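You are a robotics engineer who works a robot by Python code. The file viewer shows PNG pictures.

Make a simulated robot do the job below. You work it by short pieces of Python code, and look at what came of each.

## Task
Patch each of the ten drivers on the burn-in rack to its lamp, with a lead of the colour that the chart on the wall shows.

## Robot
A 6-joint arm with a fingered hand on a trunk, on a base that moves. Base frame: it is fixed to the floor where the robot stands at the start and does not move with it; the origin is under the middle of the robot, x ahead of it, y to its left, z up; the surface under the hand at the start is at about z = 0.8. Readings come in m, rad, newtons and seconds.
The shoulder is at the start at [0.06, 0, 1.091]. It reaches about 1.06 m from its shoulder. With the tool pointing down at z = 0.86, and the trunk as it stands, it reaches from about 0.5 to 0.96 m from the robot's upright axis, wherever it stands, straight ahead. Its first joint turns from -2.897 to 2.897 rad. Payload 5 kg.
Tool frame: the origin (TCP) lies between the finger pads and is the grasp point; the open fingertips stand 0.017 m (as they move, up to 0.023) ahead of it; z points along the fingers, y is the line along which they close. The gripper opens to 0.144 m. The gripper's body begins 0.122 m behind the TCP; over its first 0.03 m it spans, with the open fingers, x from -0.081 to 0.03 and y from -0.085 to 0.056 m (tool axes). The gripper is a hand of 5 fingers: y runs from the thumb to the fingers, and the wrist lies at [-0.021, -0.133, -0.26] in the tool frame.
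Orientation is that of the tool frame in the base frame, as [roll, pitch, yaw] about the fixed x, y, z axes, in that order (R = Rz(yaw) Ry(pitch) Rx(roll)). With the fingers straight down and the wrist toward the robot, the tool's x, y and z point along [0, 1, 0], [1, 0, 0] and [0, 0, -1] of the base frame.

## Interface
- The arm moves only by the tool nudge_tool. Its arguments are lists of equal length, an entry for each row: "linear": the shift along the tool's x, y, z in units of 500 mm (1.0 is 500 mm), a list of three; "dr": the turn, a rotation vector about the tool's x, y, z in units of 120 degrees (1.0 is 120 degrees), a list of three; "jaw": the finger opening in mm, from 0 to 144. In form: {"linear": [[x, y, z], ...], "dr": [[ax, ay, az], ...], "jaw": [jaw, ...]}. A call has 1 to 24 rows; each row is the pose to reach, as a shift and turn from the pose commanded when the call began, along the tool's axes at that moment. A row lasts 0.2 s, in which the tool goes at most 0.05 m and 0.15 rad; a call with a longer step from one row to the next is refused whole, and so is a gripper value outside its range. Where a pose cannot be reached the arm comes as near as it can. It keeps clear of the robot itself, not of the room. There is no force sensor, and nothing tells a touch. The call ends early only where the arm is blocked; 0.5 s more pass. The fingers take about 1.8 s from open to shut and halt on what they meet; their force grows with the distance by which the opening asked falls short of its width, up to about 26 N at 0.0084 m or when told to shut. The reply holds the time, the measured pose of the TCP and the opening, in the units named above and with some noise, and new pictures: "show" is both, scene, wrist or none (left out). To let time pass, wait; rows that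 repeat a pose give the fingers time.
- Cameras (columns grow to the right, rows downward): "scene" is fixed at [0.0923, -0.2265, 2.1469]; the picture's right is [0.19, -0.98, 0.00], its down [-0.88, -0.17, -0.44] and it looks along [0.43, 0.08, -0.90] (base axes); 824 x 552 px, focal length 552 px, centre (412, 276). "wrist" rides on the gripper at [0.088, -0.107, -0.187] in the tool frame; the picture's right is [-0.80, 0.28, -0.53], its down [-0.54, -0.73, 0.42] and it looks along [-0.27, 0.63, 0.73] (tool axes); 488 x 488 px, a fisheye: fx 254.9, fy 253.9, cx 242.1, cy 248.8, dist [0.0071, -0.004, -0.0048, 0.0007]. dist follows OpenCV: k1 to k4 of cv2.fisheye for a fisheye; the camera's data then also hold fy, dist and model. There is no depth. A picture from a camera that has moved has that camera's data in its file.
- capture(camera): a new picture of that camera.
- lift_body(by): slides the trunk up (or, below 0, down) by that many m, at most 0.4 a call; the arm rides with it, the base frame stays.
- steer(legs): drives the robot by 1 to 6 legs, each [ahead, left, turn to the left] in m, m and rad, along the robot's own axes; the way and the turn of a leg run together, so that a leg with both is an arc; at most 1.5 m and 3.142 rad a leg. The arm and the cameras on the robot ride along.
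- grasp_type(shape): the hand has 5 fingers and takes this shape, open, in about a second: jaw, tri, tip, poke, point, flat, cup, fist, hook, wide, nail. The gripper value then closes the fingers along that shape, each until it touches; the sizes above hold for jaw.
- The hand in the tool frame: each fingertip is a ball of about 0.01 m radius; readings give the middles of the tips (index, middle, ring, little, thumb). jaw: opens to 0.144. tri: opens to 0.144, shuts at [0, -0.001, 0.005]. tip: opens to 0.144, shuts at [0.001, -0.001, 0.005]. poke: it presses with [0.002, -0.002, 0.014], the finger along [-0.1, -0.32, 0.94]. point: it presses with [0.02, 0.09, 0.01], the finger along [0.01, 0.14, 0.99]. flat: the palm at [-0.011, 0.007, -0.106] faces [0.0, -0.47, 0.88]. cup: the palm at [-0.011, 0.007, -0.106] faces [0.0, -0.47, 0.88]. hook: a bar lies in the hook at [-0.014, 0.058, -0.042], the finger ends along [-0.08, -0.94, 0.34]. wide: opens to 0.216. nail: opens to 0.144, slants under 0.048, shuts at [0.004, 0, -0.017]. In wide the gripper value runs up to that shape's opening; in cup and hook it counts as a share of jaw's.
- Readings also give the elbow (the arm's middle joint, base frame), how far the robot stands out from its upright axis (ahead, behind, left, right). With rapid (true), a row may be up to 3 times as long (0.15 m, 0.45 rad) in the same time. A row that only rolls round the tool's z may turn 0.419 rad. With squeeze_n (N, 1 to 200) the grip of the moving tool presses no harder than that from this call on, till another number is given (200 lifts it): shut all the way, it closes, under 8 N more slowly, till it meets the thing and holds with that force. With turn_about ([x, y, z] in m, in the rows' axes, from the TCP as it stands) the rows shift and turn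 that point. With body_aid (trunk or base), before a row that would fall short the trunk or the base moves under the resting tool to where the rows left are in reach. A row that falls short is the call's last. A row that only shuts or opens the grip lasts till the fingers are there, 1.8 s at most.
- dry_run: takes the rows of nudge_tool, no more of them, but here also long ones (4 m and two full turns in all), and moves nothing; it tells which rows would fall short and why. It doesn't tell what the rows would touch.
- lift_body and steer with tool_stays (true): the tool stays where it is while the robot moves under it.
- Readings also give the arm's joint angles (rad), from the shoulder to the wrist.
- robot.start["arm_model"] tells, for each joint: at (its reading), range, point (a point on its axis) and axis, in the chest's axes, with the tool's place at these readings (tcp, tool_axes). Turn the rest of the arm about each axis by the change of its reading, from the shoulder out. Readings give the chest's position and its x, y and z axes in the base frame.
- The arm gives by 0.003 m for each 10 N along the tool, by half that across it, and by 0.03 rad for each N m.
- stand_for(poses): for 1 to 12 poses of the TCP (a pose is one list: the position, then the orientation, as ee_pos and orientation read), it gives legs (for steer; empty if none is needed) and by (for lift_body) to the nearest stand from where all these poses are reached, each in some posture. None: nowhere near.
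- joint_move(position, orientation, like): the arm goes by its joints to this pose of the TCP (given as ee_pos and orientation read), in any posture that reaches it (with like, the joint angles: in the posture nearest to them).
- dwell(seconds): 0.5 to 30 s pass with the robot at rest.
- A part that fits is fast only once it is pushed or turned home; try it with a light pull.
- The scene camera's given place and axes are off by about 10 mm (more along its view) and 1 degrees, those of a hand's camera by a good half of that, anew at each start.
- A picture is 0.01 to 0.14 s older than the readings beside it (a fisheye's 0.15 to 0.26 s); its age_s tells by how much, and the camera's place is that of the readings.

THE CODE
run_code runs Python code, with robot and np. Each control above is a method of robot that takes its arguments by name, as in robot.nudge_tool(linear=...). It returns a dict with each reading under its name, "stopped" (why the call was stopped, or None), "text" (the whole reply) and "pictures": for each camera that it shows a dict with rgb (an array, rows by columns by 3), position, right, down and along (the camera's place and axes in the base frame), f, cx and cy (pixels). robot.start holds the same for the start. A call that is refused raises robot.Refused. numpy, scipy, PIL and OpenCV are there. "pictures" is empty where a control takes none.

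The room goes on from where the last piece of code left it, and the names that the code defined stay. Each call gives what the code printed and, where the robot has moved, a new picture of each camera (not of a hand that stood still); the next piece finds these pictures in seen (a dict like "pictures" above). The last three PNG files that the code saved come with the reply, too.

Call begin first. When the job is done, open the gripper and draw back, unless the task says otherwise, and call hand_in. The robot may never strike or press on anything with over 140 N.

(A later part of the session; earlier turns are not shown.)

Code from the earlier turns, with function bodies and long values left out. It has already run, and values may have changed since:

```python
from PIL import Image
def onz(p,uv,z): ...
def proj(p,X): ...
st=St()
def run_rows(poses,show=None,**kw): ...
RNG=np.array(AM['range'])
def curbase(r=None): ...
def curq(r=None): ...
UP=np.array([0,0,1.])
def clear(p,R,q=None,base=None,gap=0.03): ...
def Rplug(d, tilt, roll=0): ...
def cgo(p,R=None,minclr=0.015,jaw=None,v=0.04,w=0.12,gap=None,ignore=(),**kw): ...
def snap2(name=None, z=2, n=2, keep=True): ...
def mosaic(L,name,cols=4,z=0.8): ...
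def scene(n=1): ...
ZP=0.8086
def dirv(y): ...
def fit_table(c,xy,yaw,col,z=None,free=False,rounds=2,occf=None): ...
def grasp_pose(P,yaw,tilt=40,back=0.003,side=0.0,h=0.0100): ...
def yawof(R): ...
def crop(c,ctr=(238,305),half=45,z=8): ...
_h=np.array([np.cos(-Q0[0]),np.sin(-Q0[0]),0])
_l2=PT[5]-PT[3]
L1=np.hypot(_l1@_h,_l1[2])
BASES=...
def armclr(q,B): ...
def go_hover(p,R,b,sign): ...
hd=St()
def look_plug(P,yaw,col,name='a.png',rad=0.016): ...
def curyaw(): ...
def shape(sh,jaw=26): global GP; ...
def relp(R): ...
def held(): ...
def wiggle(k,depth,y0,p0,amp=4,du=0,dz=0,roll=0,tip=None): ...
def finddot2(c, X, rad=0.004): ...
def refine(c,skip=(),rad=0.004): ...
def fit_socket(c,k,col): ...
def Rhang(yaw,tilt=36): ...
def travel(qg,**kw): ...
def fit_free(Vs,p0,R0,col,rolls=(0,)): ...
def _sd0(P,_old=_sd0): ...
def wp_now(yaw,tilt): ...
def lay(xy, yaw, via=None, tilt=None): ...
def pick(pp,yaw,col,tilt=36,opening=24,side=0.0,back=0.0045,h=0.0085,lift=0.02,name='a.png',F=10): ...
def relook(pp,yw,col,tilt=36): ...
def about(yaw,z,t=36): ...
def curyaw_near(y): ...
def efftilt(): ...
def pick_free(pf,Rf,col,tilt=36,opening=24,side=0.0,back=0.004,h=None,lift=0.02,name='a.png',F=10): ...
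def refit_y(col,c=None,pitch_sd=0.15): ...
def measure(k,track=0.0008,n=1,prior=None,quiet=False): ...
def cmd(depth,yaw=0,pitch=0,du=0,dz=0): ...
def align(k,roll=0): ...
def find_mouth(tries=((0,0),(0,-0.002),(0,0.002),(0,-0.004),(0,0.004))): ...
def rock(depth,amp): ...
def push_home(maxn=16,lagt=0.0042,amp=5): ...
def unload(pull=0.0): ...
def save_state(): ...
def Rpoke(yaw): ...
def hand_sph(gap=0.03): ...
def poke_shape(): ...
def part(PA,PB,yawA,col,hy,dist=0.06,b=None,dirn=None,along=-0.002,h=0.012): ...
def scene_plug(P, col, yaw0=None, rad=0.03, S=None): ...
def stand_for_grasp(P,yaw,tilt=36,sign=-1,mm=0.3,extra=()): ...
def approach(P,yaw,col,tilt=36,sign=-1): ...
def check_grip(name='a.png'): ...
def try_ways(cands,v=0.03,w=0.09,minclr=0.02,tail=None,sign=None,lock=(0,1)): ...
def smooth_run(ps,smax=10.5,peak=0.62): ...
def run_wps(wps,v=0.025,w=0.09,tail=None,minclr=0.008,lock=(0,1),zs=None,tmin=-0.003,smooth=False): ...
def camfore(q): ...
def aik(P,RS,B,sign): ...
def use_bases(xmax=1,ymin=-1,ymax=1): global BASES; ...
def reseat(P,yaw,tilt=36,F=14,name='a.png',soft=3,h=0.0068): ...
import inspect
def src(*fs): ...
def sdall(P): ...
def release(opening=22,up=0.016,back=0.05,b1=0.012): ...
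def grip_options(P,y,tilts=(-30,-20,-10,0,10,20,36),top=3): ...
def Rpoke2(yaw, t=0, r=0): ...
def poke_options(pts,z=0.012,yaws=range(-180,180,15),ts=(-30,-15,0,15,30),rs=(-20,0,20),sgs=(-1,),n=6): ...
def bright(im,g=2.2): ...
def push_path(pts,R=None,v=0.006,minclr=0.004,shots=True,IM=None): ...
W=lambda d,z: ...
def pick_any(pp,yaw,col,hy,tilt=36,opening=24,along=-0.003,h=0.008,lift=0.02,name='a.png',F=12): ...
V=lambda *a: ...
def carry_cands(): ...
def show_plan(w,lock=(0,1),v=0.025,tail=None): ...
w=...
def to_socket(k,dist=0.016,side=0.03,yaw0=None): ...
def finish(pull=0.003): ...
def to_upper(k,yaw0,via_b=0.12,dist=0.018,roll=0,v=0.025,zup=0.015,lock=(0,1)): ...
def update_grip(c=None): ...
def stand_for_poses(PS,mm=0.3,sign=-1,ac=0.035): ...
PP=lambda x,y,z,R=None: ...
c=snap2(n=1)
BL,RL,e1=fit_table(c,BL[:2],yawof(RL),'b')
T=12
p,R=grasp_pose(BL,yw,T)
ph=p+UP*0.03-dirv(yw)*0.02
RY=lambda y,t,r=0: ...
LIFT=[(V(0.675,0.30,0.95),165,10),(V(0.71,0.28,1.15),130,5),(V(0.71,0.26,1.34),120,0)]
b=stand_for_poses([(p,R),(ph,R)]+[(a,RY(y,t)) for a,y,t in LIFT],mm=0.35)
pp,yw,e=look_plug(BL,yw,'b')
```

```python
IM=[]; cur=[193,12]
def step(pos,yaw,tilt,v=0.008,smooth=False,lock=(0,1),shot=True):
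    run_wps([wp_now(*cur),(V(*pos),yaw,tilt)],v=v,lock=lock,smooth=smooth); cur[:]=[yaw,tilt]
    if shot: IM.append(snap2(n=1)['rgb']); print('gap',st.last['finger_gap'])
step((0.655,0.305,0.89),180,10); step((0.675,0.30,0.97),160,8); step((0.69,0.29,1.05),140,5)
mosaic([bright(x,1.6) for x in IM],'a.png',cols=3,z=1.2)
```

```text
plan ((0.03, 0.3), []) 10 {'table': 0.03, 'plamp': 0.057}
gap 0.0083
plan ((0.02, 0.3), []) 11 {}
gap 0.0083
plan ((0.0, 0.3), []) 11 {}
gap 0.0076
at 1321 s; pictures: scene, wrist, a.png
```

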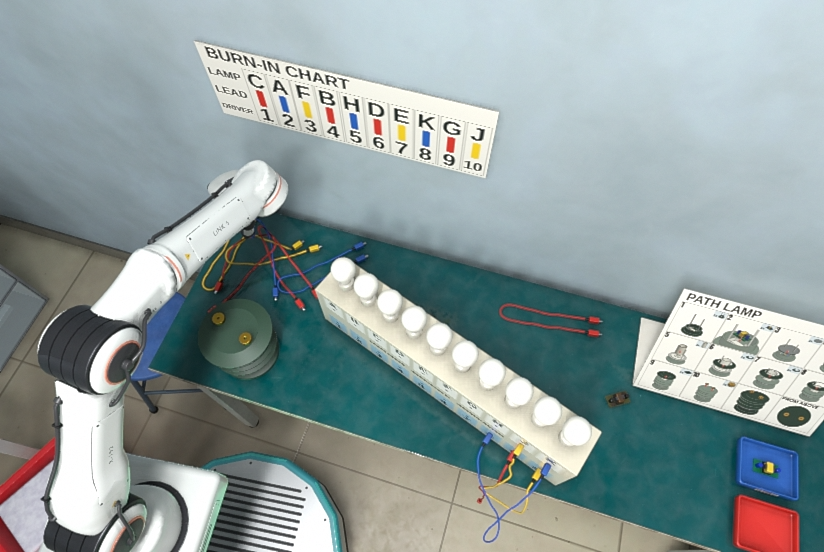

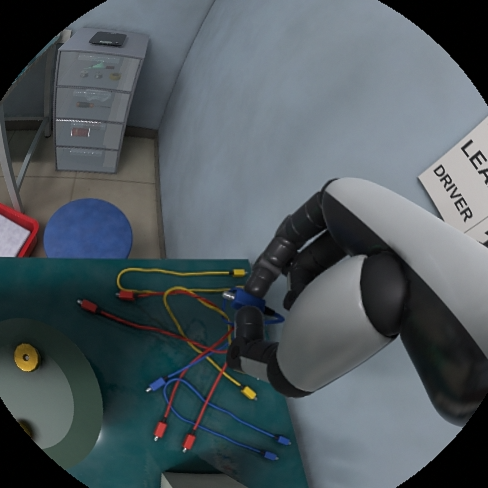

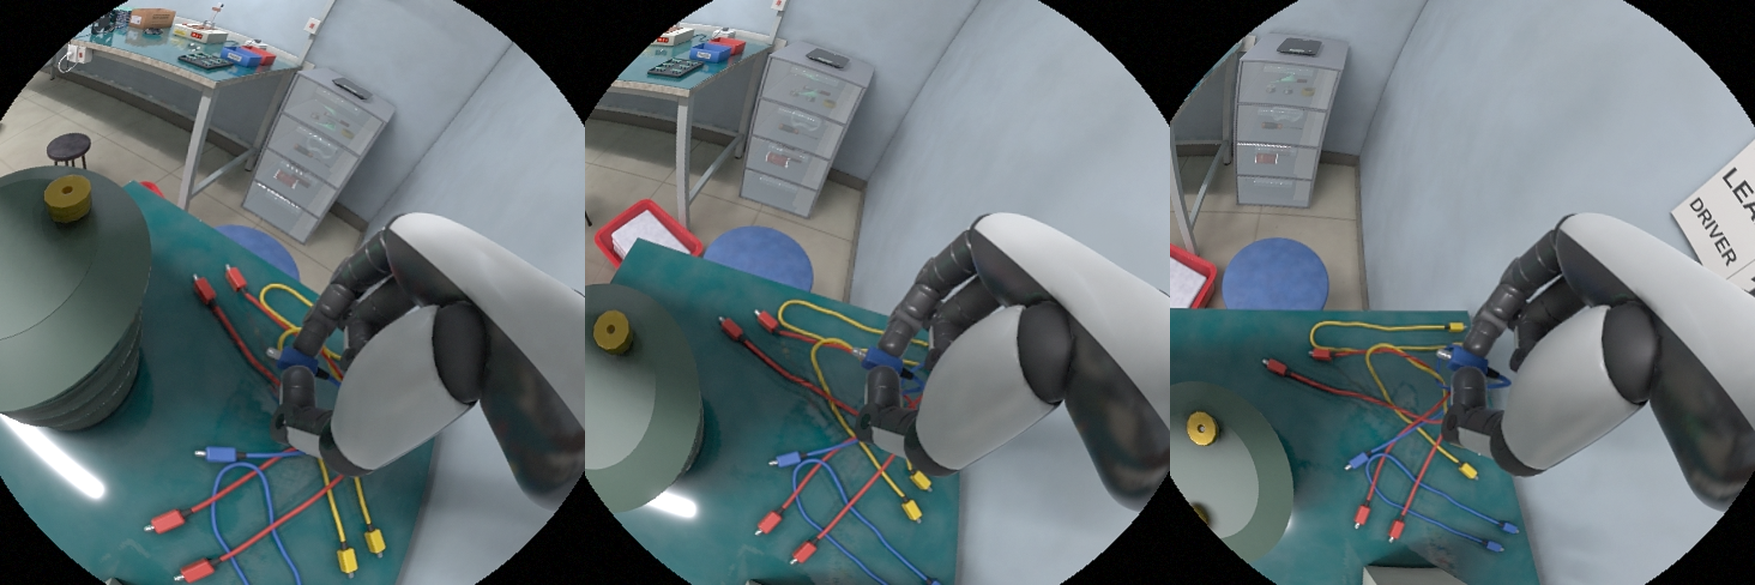

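```python
def pileview(name='s.png',ctr=(275,255),half=85,z=5,n=3):
    S=scene(n); im=crop(S,ctr,half=half,z=z); 
    if name: Image.fromarray(im).save(name)
    return im
pileview(); c=snap2(n=2); Image.fromarray(bright(crop(c,(200,350),half=110,z=4),1.7)).save('a.png')
```

```text
at 1322 s; pictures: scene, wrist, s.png, a.png
```

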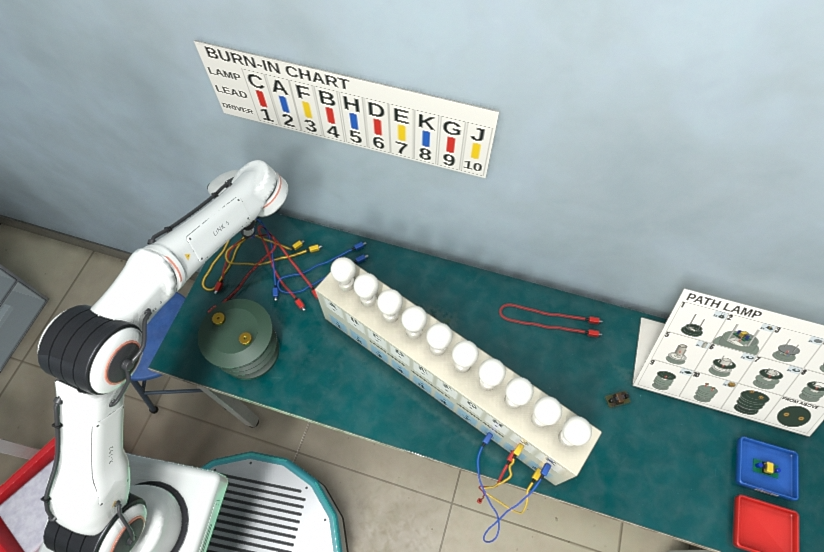

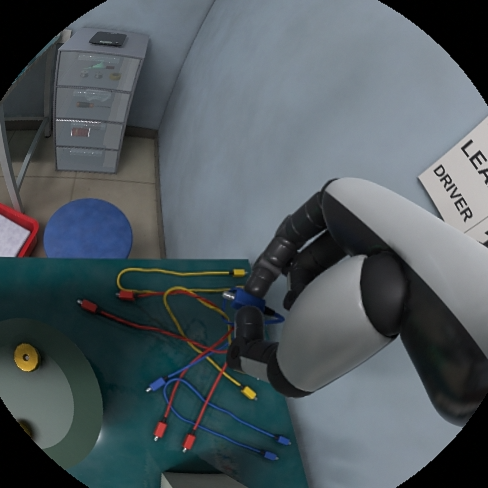

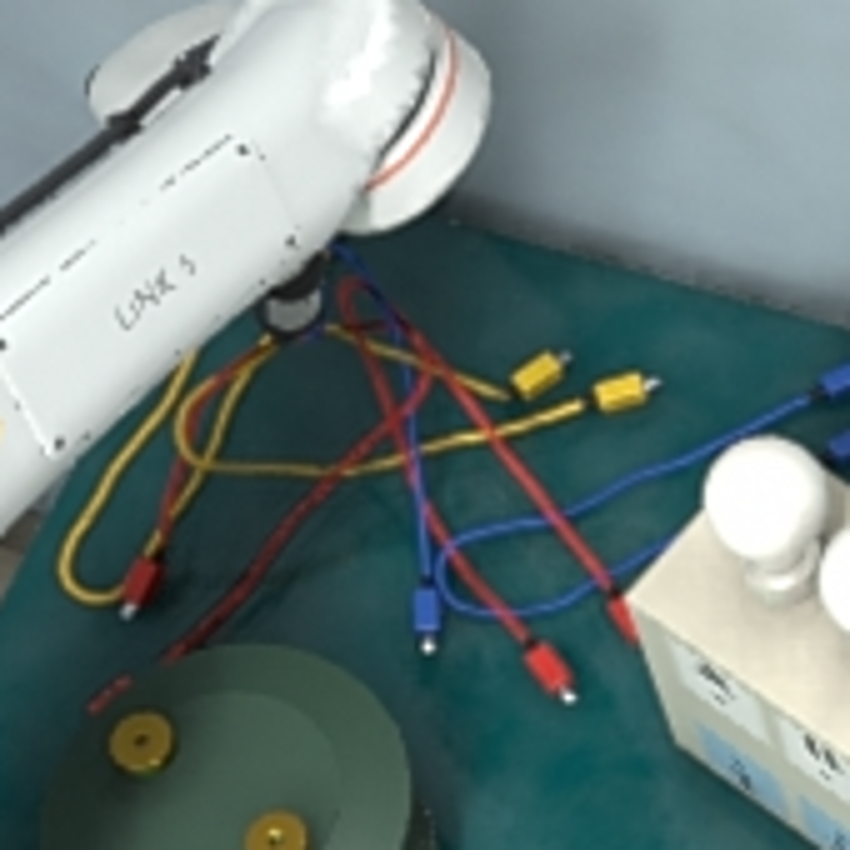

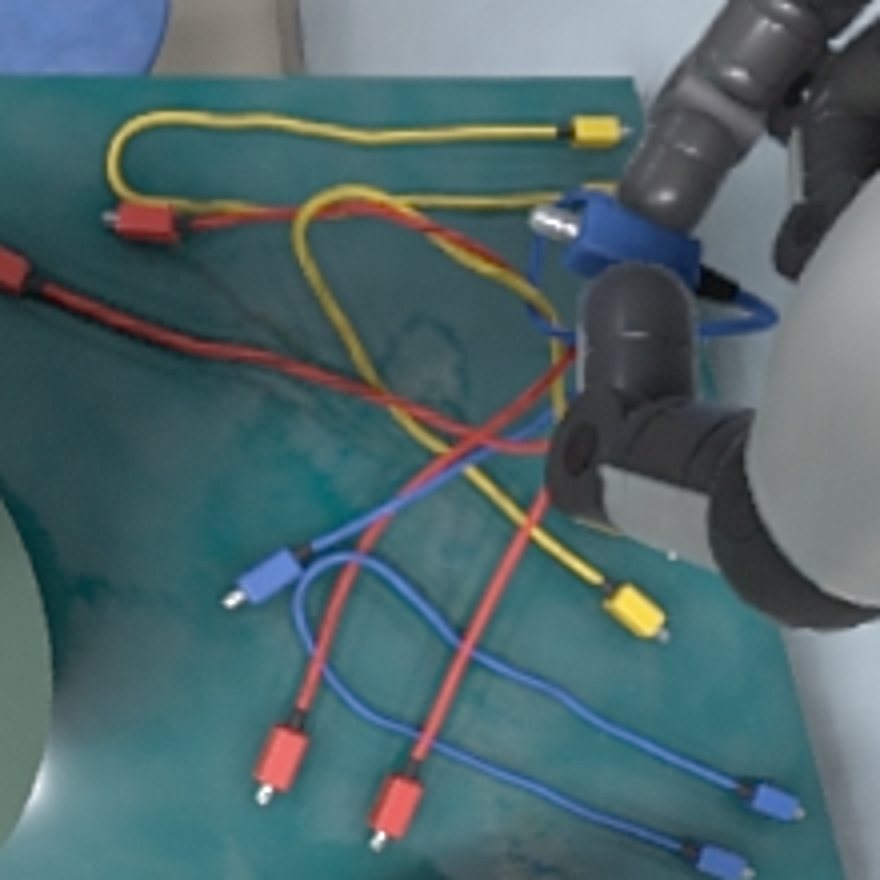

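```python
IM=[];SM=[]
for pos,y,t in (((0.65,0.27,1.10),140,-5),((0.64,0.25,1.16),140,-10),((0.65,0.24,1.22),140,-15)):
    step(pos,y,t,v=0.006); SM.append(pileview(None,z=4,n=2))
mosaic([bright(np.array(Image.fromarray(x[200:460,40:300]).resize((680,680),Image.BICUBIC)),1.7) for x in IM]+SM,'a.png',cols=3,z=0.9)
```

```text
plan ((0.0, 0.3), []) 12 {}
gap 0.0076
plan ((0.0, 0.3), []) 11 {}
gap 0.0076
plan ((0.0, 0.3), []) 11 {}
gap 0.0076
at 1334 s; pictures: scene, wrist, a.png
```

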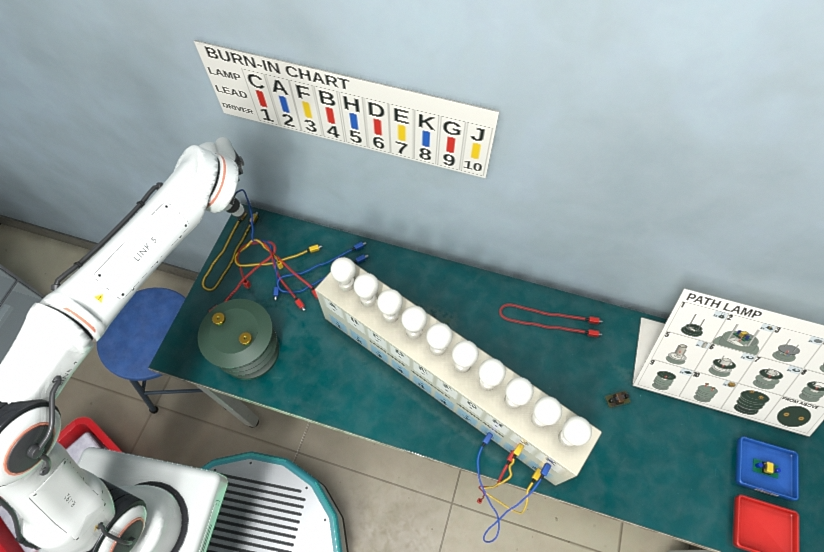

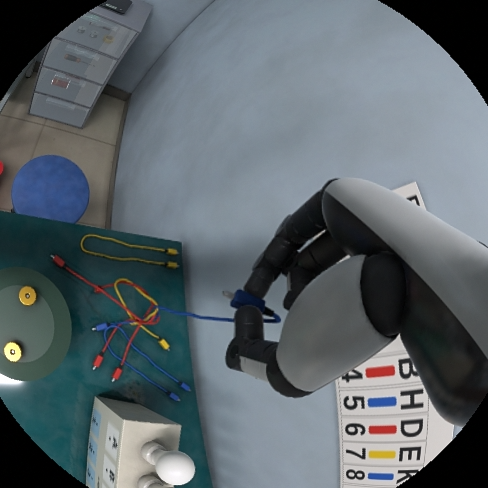

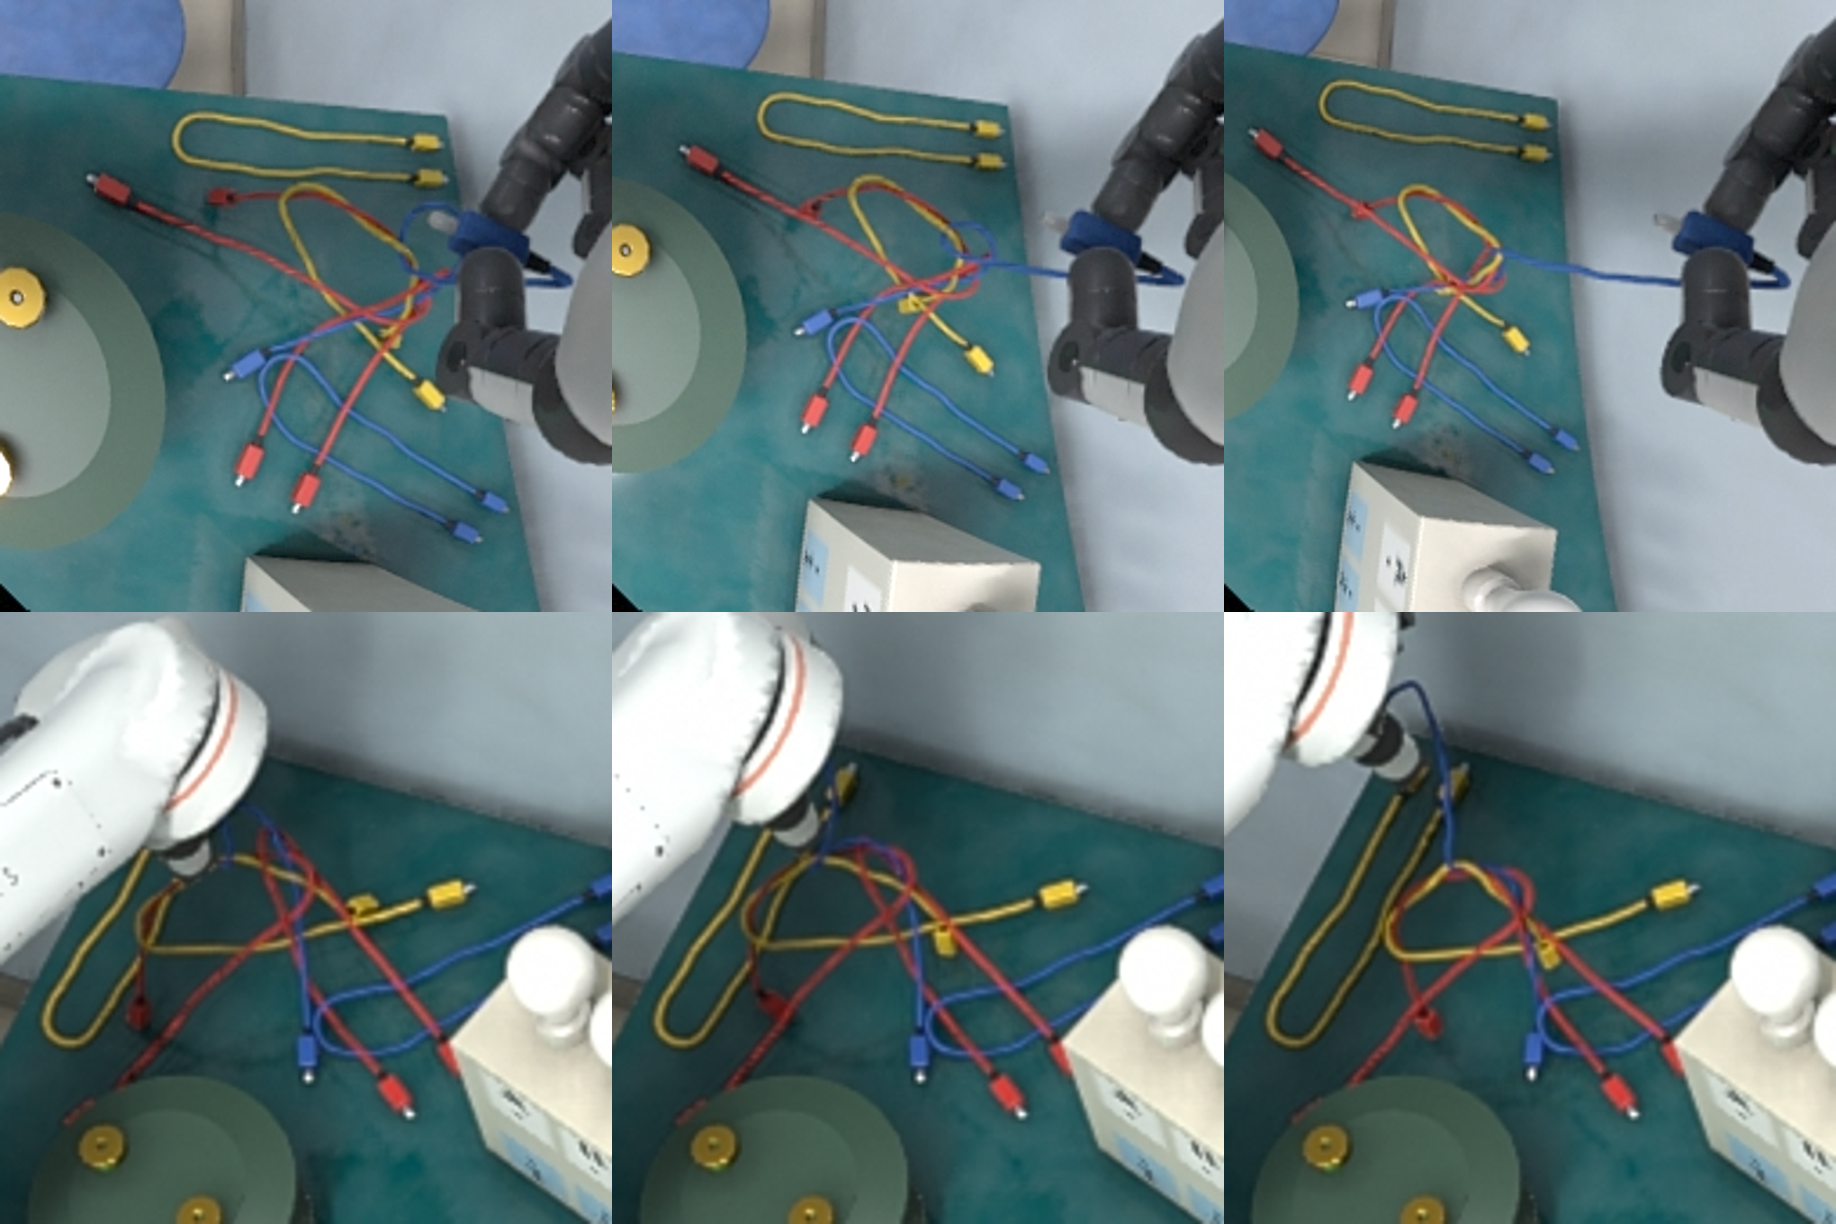

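```python
c=snap2(n=5); S=scene(5)
mosaic([bright(crop(c,(135,312),half=45,z=10),1.7),bright(crop(S,(262,258),half=45,z=10),1.7)],'a.png',cols=2,z=1)
```

```text
at 1336 s; pictures: scene, wrist, a.png
```

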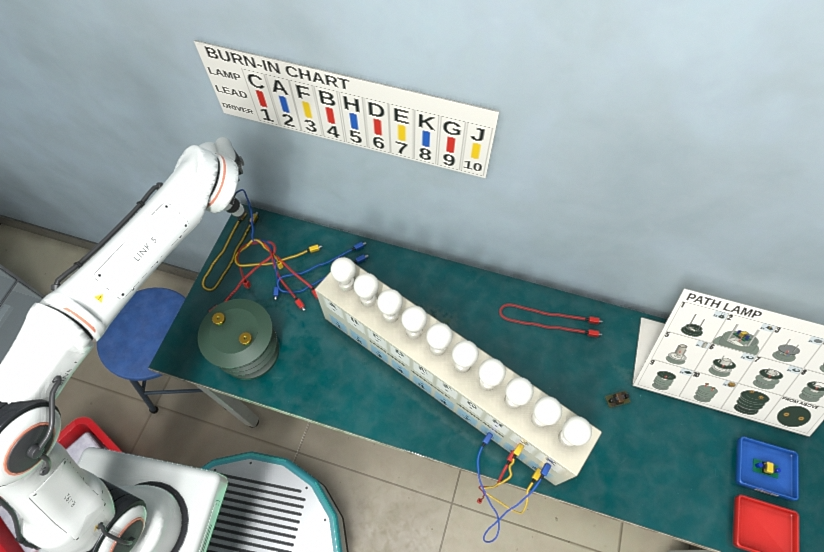

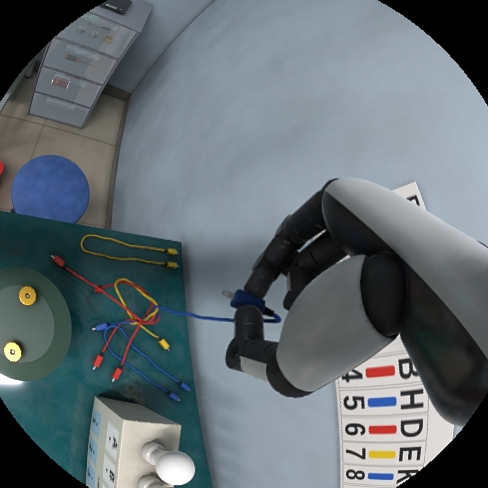

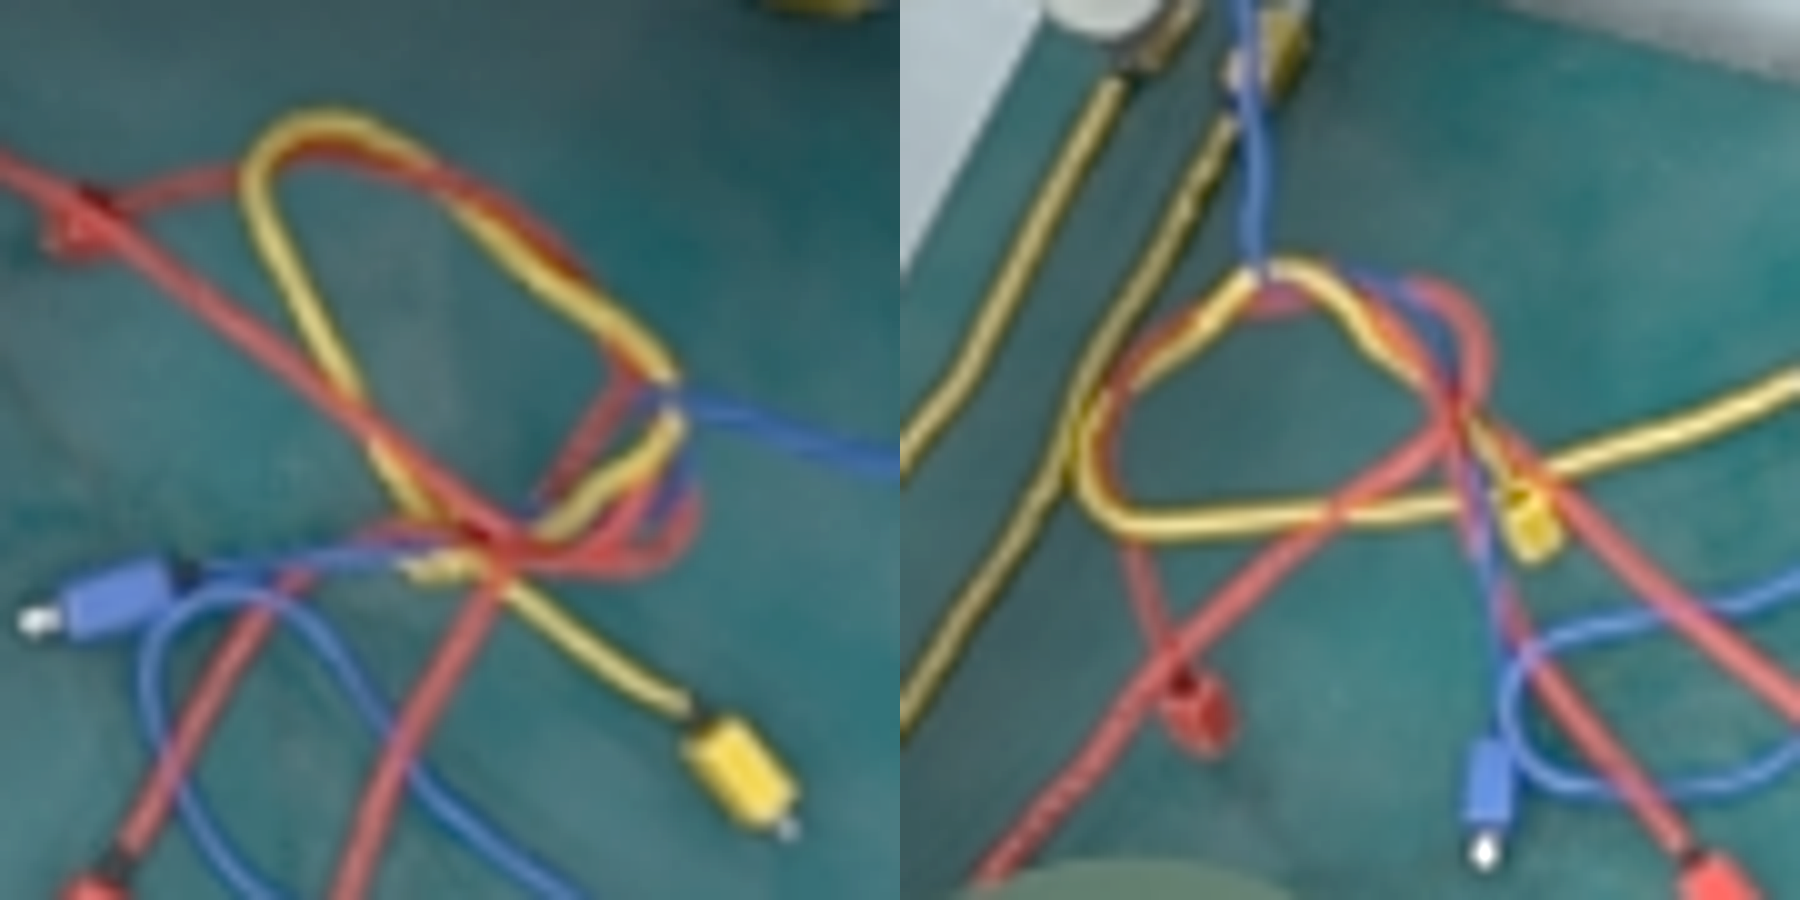

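```python
def jiggle(amp=(0,0,0.02),n=5,per=2):
    p0=st.p.copy(); a=np.array(amp,float); ps=[]
    for i in range(n): ps+=[(p0+a*s,st.R,st.jaw) for s in ([0.5,-0.5] if per==2 else [0.5,0.5,-0.5,-0.5])]
    run_rows(ps+[(p0,st.R,st.jaw)]); held()
def both(ctrw=None,half=60,ctrs=(268,255),hs=65,P=(0.70,0.29,0.88)):
    c=snap2(n=2); S=scene(2); x,y=proj(c,V(*P)).astype(int) if ctrw is None else ctrw
    f=lambda im:np.array(Image.fromarray(bright(im,1.7)).resize((600,600),Image.LANCZOS))
    return [f(crop(c,(x,y),half=half,z=6)),f(crop(S,ctrs,half=hs,z=6))]
L2=[]
step((0.67,0.27,1.27),140,-15,v=0.006,shot=False); L2+=both()
jiggle((0,0,0.04),n=10); L2+=both()
step((0.68,0.28,1.32),140,-15,v=0.006,shot=False); jiggle((0,0,0.04),n=10); L2+=both()
mosaic(L2[0::2]+L2[1::2],'a.png',cols=3,z=1)
```

```text
Traceback (most recent call last):
  File "code39", line 26, in plan_bases
    b0=curbase(); B=np.vstack([b0,BASES if zs is None else BASES[np.isin(BASES[:,3],zs)]]); Ms,Qs=margins(ps,sign,B); n=len(ps)
                                                                                                  ~~~~~~~^^^^^^^^^^^
  File "code39", line 16, in margins
    q,m=aik(p,R,B,sign); m[armclr(q,B)<0.03]=-1; Ms.append(m); Qs.append(q)
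        ~~~^^^^^^^^^^^^
  File "code92", line 5, in aik
    q,m=_aik(P,RS,B,sign); v=(rodv(AX[5],q[:,5]-Q0[5])@rodv(AX[6],q[:,6]-Q0[6]))@_CV; t=np.maximum(0,-(v@AX[4])); d=np.linalg.norm(v+np.outer(t,AX[4]),axis=1)
        ~~~~^^^^^^^^^^^^^
  File "code38", line 12, in aik
    cb=(d*d-L1*L1-L2*L2)/(2*L1*L2); bend=np.arccos(np.clip(cb,-1,1)); e1=np.arctan2(W[:,2],r)+np.arctan2(L2*np.sin(bend),L1+L2*np.cos(bend))
                  ~~^~~
TypeError: can't multiply sequence by non-int of type 'list'
at 1336 s; pictures: none, as the robot has not moved
```

```python
import linecache,re,dis
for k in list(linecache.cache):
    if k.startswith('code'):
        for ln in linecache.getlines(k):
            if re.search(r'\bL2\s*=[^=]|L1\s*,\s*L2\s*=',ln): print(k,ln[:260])
used=set()
def walk(co):
    for i in dis.get_instructions(co):
        if i.opname=='LOAD_GLOBAL': used.add(i.argval)
    for x in co.co_consts:
        if hasattr(x,'co_code'): walk(x)
for k,v in list(globals().items()):
    if inspect.isfunction(v) and v.__globals__ is globals(): walk(v.__code__)
    if inspect.isclass(v) and k=='Win':
        for m in vars(v).values():
            if inspect.isfunction(m): walk(m.__code__)
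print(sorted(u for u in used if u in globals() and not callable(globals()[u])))
```

```text
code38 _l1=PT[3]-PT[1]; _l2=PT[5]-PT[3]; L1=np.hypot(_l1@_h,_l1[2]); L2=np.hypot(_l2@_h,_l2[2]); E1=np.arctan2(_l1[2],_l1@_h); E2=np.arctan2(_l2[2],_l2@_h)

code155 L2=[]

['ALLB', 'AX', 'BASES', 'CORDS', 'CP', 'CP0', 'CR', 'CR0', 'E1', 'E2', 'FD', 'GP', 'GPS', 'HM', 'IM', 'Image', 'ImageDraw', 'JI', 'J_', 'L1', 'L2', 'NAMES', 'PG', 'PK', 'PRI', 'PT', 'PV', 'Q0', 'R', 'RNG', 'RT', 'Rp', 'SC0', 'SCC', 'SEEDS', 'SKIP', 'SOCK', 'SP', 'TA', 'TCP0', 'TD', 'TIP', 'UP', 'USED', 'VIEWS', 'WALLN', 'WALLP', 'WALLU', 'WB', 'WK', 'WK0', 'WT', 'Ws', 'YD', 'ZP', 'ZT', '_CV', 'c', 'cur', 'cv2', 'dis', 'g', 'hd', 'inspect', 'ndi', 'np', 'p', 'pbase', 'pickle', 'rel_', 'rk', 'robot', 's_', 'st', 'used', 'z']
at 1336 s; pictures: none, as the robot has not moved
```

```python
L2=np.hypot(_l2@_h,_l2[2]); print(L1,L2,aik(st.p,st.R,curbase(),-1)[0],curq())
for k,v in list(globals().items()):
    if inspect.isfunction(v) and v.__globals__ is globals():
        used=set(); walk(v.__code__); x=used&{'R','c','g','p','z','s_','Ws','rel_'}
        if x: print(k,x)
ims_=[]
step((0.67,0.27,1.27),140,-15,v=0.006,shot=False); ims_+=both()
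jiggle((0,0,0.04),n=10); ims_+=both()
step((0.68,0.28,1.32),140,-15,v=0.006,shot=False); jiggle((0,0,0.04),n=10); ims_+=both()
mosaic(ims_[0::2]+ims_[1::2],'a.png',cols=3,z=1)
```

```text
0.35584013394417213 0.41216223449652306 [[ 0.2269  0.1526  0.      1.5804 -2.2642 -1.1232  2.0293]] [ 0.229  0.147  0.     1.587 -2.258 -1.122  2.023]
px {'R', 'p', 'c', 'z'}
rs {'Ws'}
about {'rel_'}
W {'g', 's_'}
plan ((0.0, 0.3), []) 11 {}
plan ((0.0, 0.3), []) 9 {}
at 1359 s; pictures: scene, wrist, a.png
```

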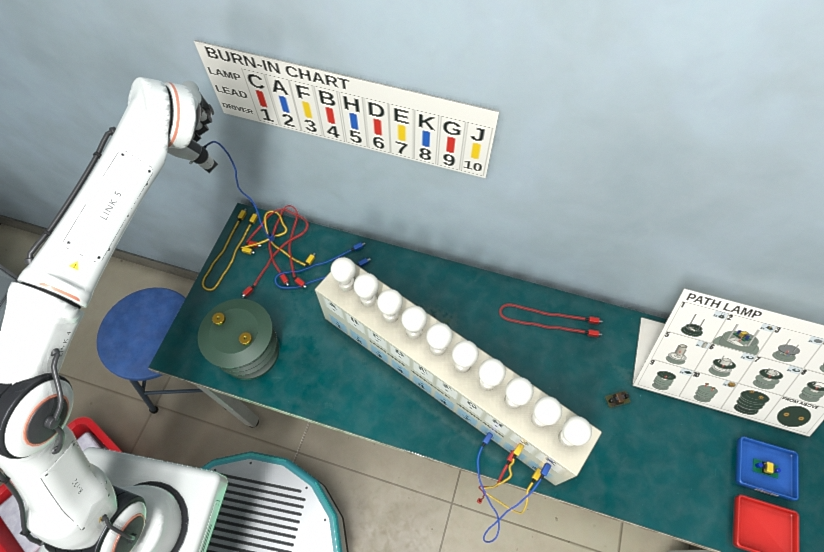

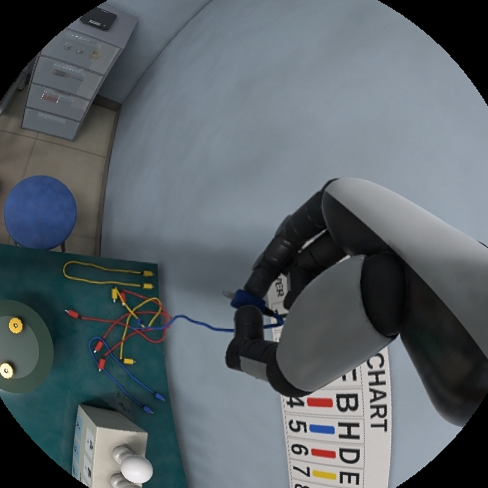

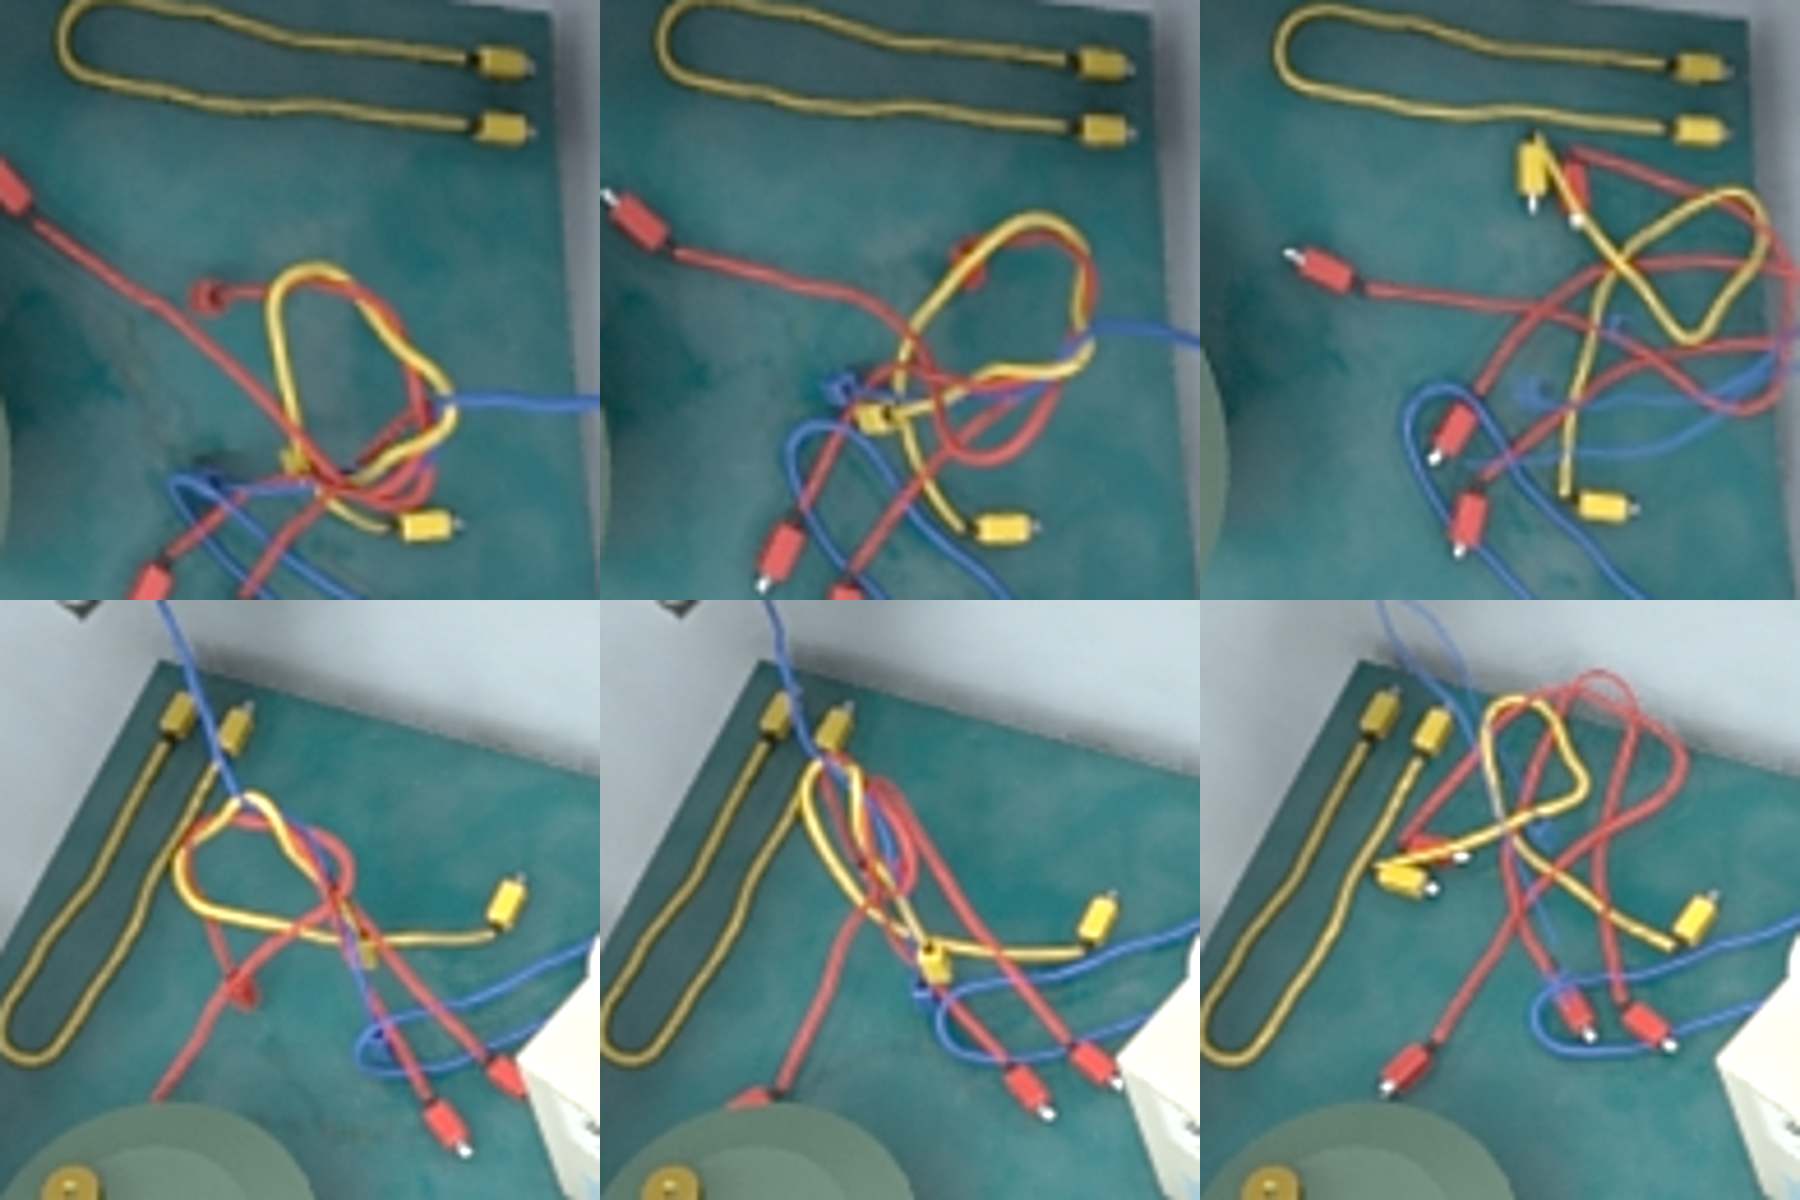

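```python
robot.dwell(seconds=4); c=snap2(n=1); print(held())
C=[]
for t in (-15,0,15):
    for ym in (100,60,30):
        C.append([wp_now(140,-15),(V(0.66,0.22,1.35),(140+ym)/2,(t-15)/2),(V(0.60,0.155,1.35),ym,t),(V(0.55,0.115,1.35),(ym+0)/2,t),(V(0.515,0.06,1.34),-10,15)])
w=try_ways(C,v=0.025); show_plan(w); print(w)
```

```text
0.02876855922704507
[]
Traceback (most recent call last):
  File "code158", line 6, in <module>
    w=try_ways(C,v=0.025); show_plan(w); print(w)
  File "code88", line 9, in try_ways
    out.sort(); print(out); return cands[out[0][1]]
                                         ~~~^^^
IndexError: list index out of range
at 1368 s; pictures: scene, wrist
```

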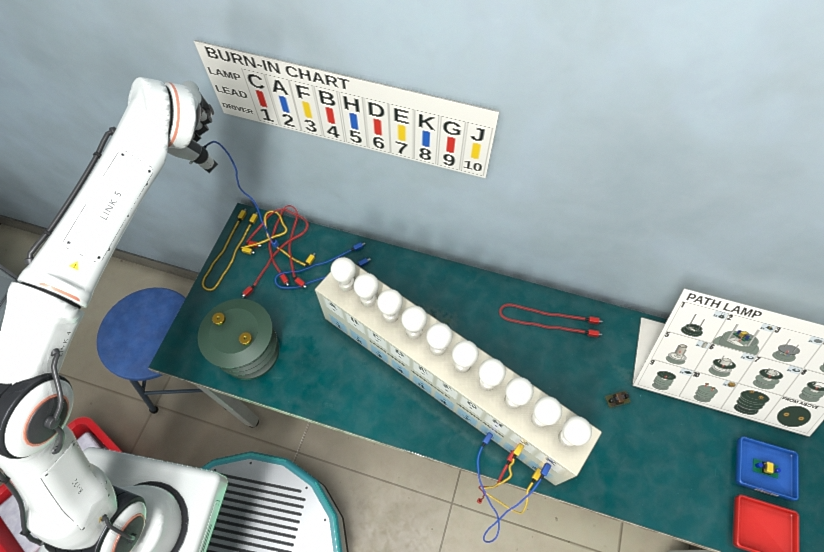

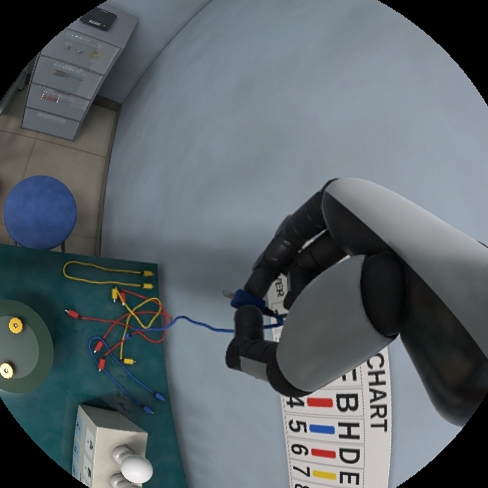

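```python
def table(pos,bases,yaws=range(-40,200,15),ts=range(-30,75,15)):
    for b in bases:
        print('base',np.round(b,2)); print('   ',' '.join('%5d'%y for y in yaws))
        for t in ts:
            row=[]
            for y in yaws:
                q,m=aik(V(*pos),RY(y,t),np.array(b),-1); row.append('%5.2f'%m[0] if m[0]>0 else '    -')
            print('%3d'%t,' '.join(row))
table((0.55,0.12,1.35),[curbase(),V(-0.15,0.1,0,1.16)])
table((0.47,0.07,1.2),[V(-0.15,0.1,0,1.16)])
print(RNG)
```

```text
base [-0.02  0.28 -0.    1.16]
      -40   -25   -10     5    20    35    50    65    80    95   110   125   140   155   170   185
-30     -     -     -     -     -     -     -  0.00     -     -  0.03  0.41  0.57  0.51  0.48  0.48
-15     -     -     -     -     -     -     -     -     -  0.05  0.38  0.45  0.28  0.16  0.11  0.12
  0     -  0.14     -     -     -     -     -     -     -  0.08  0.31  0.20     -     -     -     -
 15  0.01     -     -     -     -     -  0.05  0.17     -  0.03  0.14     -     -     -     -     -
 30     -     -  0.03     -     -  0.01  0.33  0.02     -     -     -     -     -     -     -     -
 45  0.05  0.22  0.29  0.19     -  0.40  0.07     -     -     -  0.04  0.05     -     -     -     -
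 60  0.29  0.50  0.39  0.32  0.09     -     -     -     -  0.02  0.27     -     -     -     -     -
base [-0.15  0.1   0.    1.16]
      -40   -25   -10     5    20    35    50    65    80    95   110   125   140   155   170   185
-30     -     -     -     -     -     -     -     -     -     -     -     -  0.29  0.59  0.49  0.41
-15     -     -     -     -     -     -     -     -     -     -     -  0.28  0.48  0.27  0.05     -
  0     -     -     -     -     -     -     -     -     -  0.10     -  0.15  0.23     -     -     -
 15     -     -     -     -     -     -     -     -  0.23  0.04     -     -     -     -     -     -
 30     -     -     -  0.01  0.01     -     -  0.25  0.17     -     -  0.09     -     -     -     -
 45     -  0.02  0.20  0.30  0.26     -  0.15  0.21  0.01     -  0.04     -     -     -     -     -
 60  0.01  0.28  0.50  0.66  0.48  0.07  0.08     -     -     -  0.13     -     -     -     -     -
base [-0.15  0.1   0.    1.16]
      -40   -25   -10     5    20    35    50    65    80    95   110   125   140   155   170   185
-30     -     -     -  0.14     -     -  0.03  0.17  0.24  0.22     -     -  0.47  0.63  0.72  0.70
-15     -     -  0.14     -     -     -  0.02  0.06     -     -  0.01  0.36  0.60  0.59  0.53  0.49
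  0  0.20  0.04     -     -     -     -     -     -     -     -  0.38  0.62  0.48  0.32  0.19  0.13
 15     -     -     -  0.01  0.08  0.05     -     -     -  0.18  0.39  0.47  0.23     -     -     -
 30     -     -  0.14  0.27  0.30  0.10     -     -  0.10  0.25  0.32  0.30  0.01     -     -     -
 45     -  0.22  0.43  0.36  0.27  0.05     -  0.19  0.25  0.25  0.20  0.11     -     -     -     -
 60  0.16  0.44  0.33  0.18  0.10  0.08  0.20  0.36  0.30  0.20  0.07     -     -     -     -     -
[[-2.8623  2.8623]
 [-1.4661  2.0595]
 [ 0.      0.    ]
 [ 0.0349  2.5656]
 [-2.8623  2.8623]
 [-2.8623  2.8623]
 [-3.002   3.002 ]]
at 1368 s; pictures: none, as the robot has not moved
```

```python
w=[wp_now(140,-15),(V(0.65,0.22,1.36),140,-22),(V(0.58,0.17,1.36),140,-25),(V(0.53,0.13,1.35),140,-25),(V(0.485,0.085,1.34),140,-25)]
show_plan(w)
run_wps(w[:2],v=0.02,smooth=True); ims_=both(P=(0.66,0.22,0.85),half=75)
run_wps([wp_now(140,-22)]+w[2:],v=0.02,smooth=True); robot.dwell(seconds=1); ims_+=both(P=(0.52,0.08,0.82),half=75,ctrs=(290,320))
mosaic(ims_,'a.png',cols=4,z=0.75)
```

```text
14 ((0.01, 0.3), []) {}
plan ((0.0, 0.3), []) 4 {}
plan ((0.01, 0.3), []) 13 {}
at 1382 s; pictures: scene, wrist, a.png
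```

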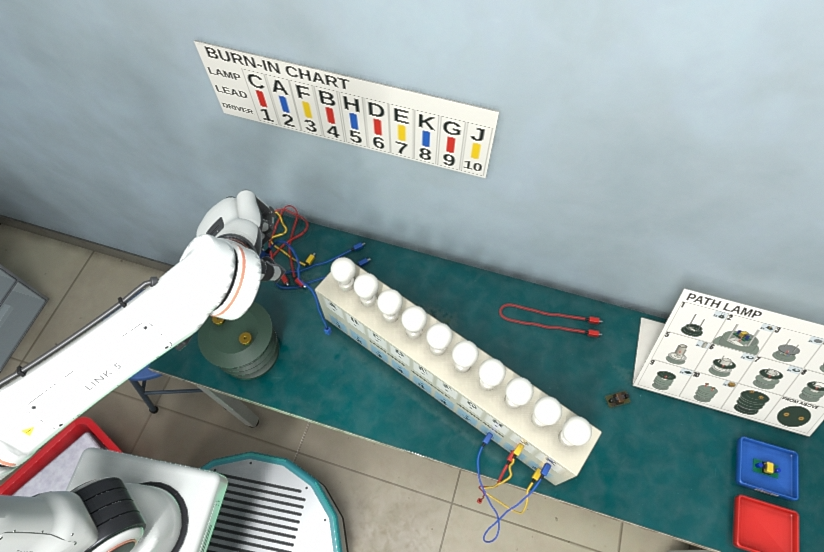

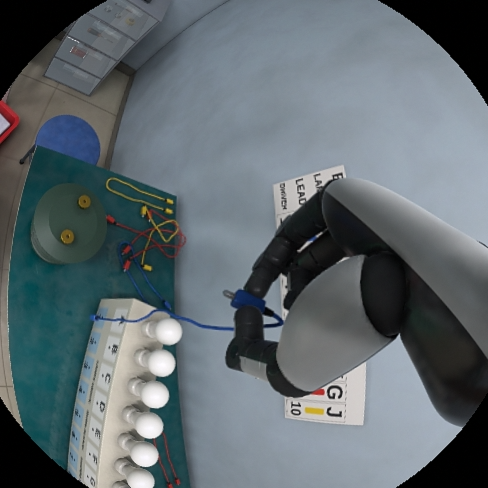

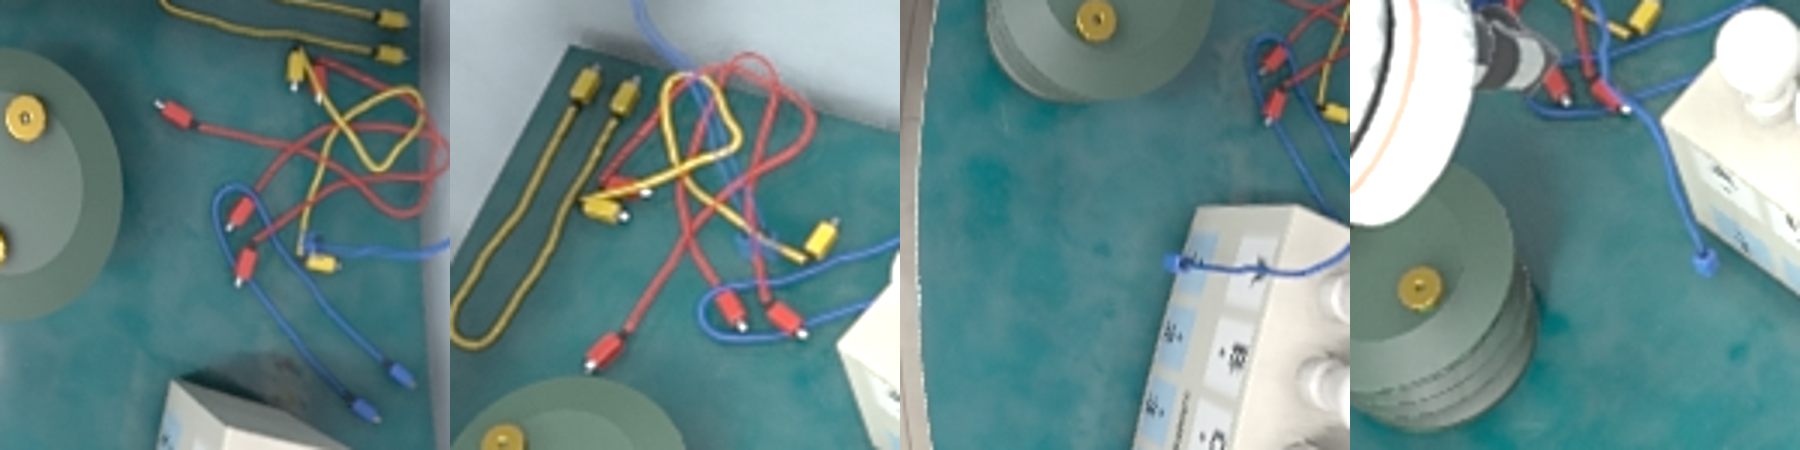

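```python
def lean_dp(path,t0,t1,ts=np.arange(-30,76,7.5),B=None,minclr=0.025,first=None):
    # path: [(pos,yaw)]; choose the lean at each point and one stand, for the best least margin
    B=np.vstack([curbase(),BASES]) if B is None else B; n=len(path); M=np.full((n,len(ts),len(B)),-1.); Q=np.zeros((n,len(ts),len(B),7))
    for i,(p,y) in enumerate(path):
        for j,t in enumerate(ts):
            R=RY(y,t)
            if min(v for k,v in clear(p,R,gap=0.01).items() if k!='table')<minclr: continue
            q,m=aik(p,R,B,-1); m[armclr(q,B)<0.035]=-1; M[i,j]=np.minimum(m,0.4); Q[i,j]=q
    C=np.full((len(ts),len(B)),-1.); j0=np.abs(ts-t0).argmin(); C[j0]=M[0,j0]; Ssum=np.zeros_like(C); arg=[]
    for i in range(1,n):
        best=np.full(C.shape,-9.); Cn=np.full(C.shape,-1.); Sn=np.zeros_like(C); a=np.zeros(C.shape,int)
        for d in (0,-1,1,-2,2):
            src_=np.clip(np.arange(len(ts))+d,0,len(ts)-1); v=np.minimum(C[src_],M[i]); v[np.abs(Q[i]-Q[i-1][src_]).max(2)>0.7]=-1; s=Ssum[src_]+M[i]-0.03*d*d; sc=v+0.002*s
            up=sc>best; best[up]=sc[up]; Cn[up]=v[up]; Sn[up]=s[up]; a[up]=np.broadcast_to(src_[:,None],a.shape)[up]
        C,Ssum=Cn,Sn; arg.append(a)
    j=np.abs(ts-t1).argmin(); k=(np.minimum(C[j],0.25)-0.05*np.linalg.norm(B[:,:2]-B[0,:2],axis=1)).argmax(); mm=C[j,k]; seq=[j]
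    for a in arg[::-1]: seq.insert(0,a[seq[0],k])
    print('lean_dp margin %.2f'%mm,'base',B[k].round(2),ts[seq]); return mm,B[k],[(p,y,ts[j]) for (p,y),j in zip(path,seq)]
def turn_path(keys,n):
    K=np.array(keys,float); s=np.linspace(0,len(K)-1,n); X=np.stack([np.interp(s,np.arange(len(K)),K[:,i]) for i in range(4)],1)
    return [(x[:3]+dirv(np.radians(x[3]))*0.035,x[3]) for x in X]
use_bases(xmax=-0.1)
path=turn_path([(0.47,0.06,1.20,140),(0.44,0.05,1.14,85),(0.42,0.02,1.08,30),(0.40,-0.02,1.02,-26)],18)
mm,b,wp=lean_dp(path,-15,37.5)
```

```text
lean_dp margin 0.26 base [-0.15  0.35  0.    1.16] [-15.   -7.5   0.    7.5  15.   22.5  30.   37.5  45.   52.5  52.5  52.5  52.5  52.5  52.5  52.5  45.   37.5]
at 1382 s; pictures: none, as the robot has not moved
```

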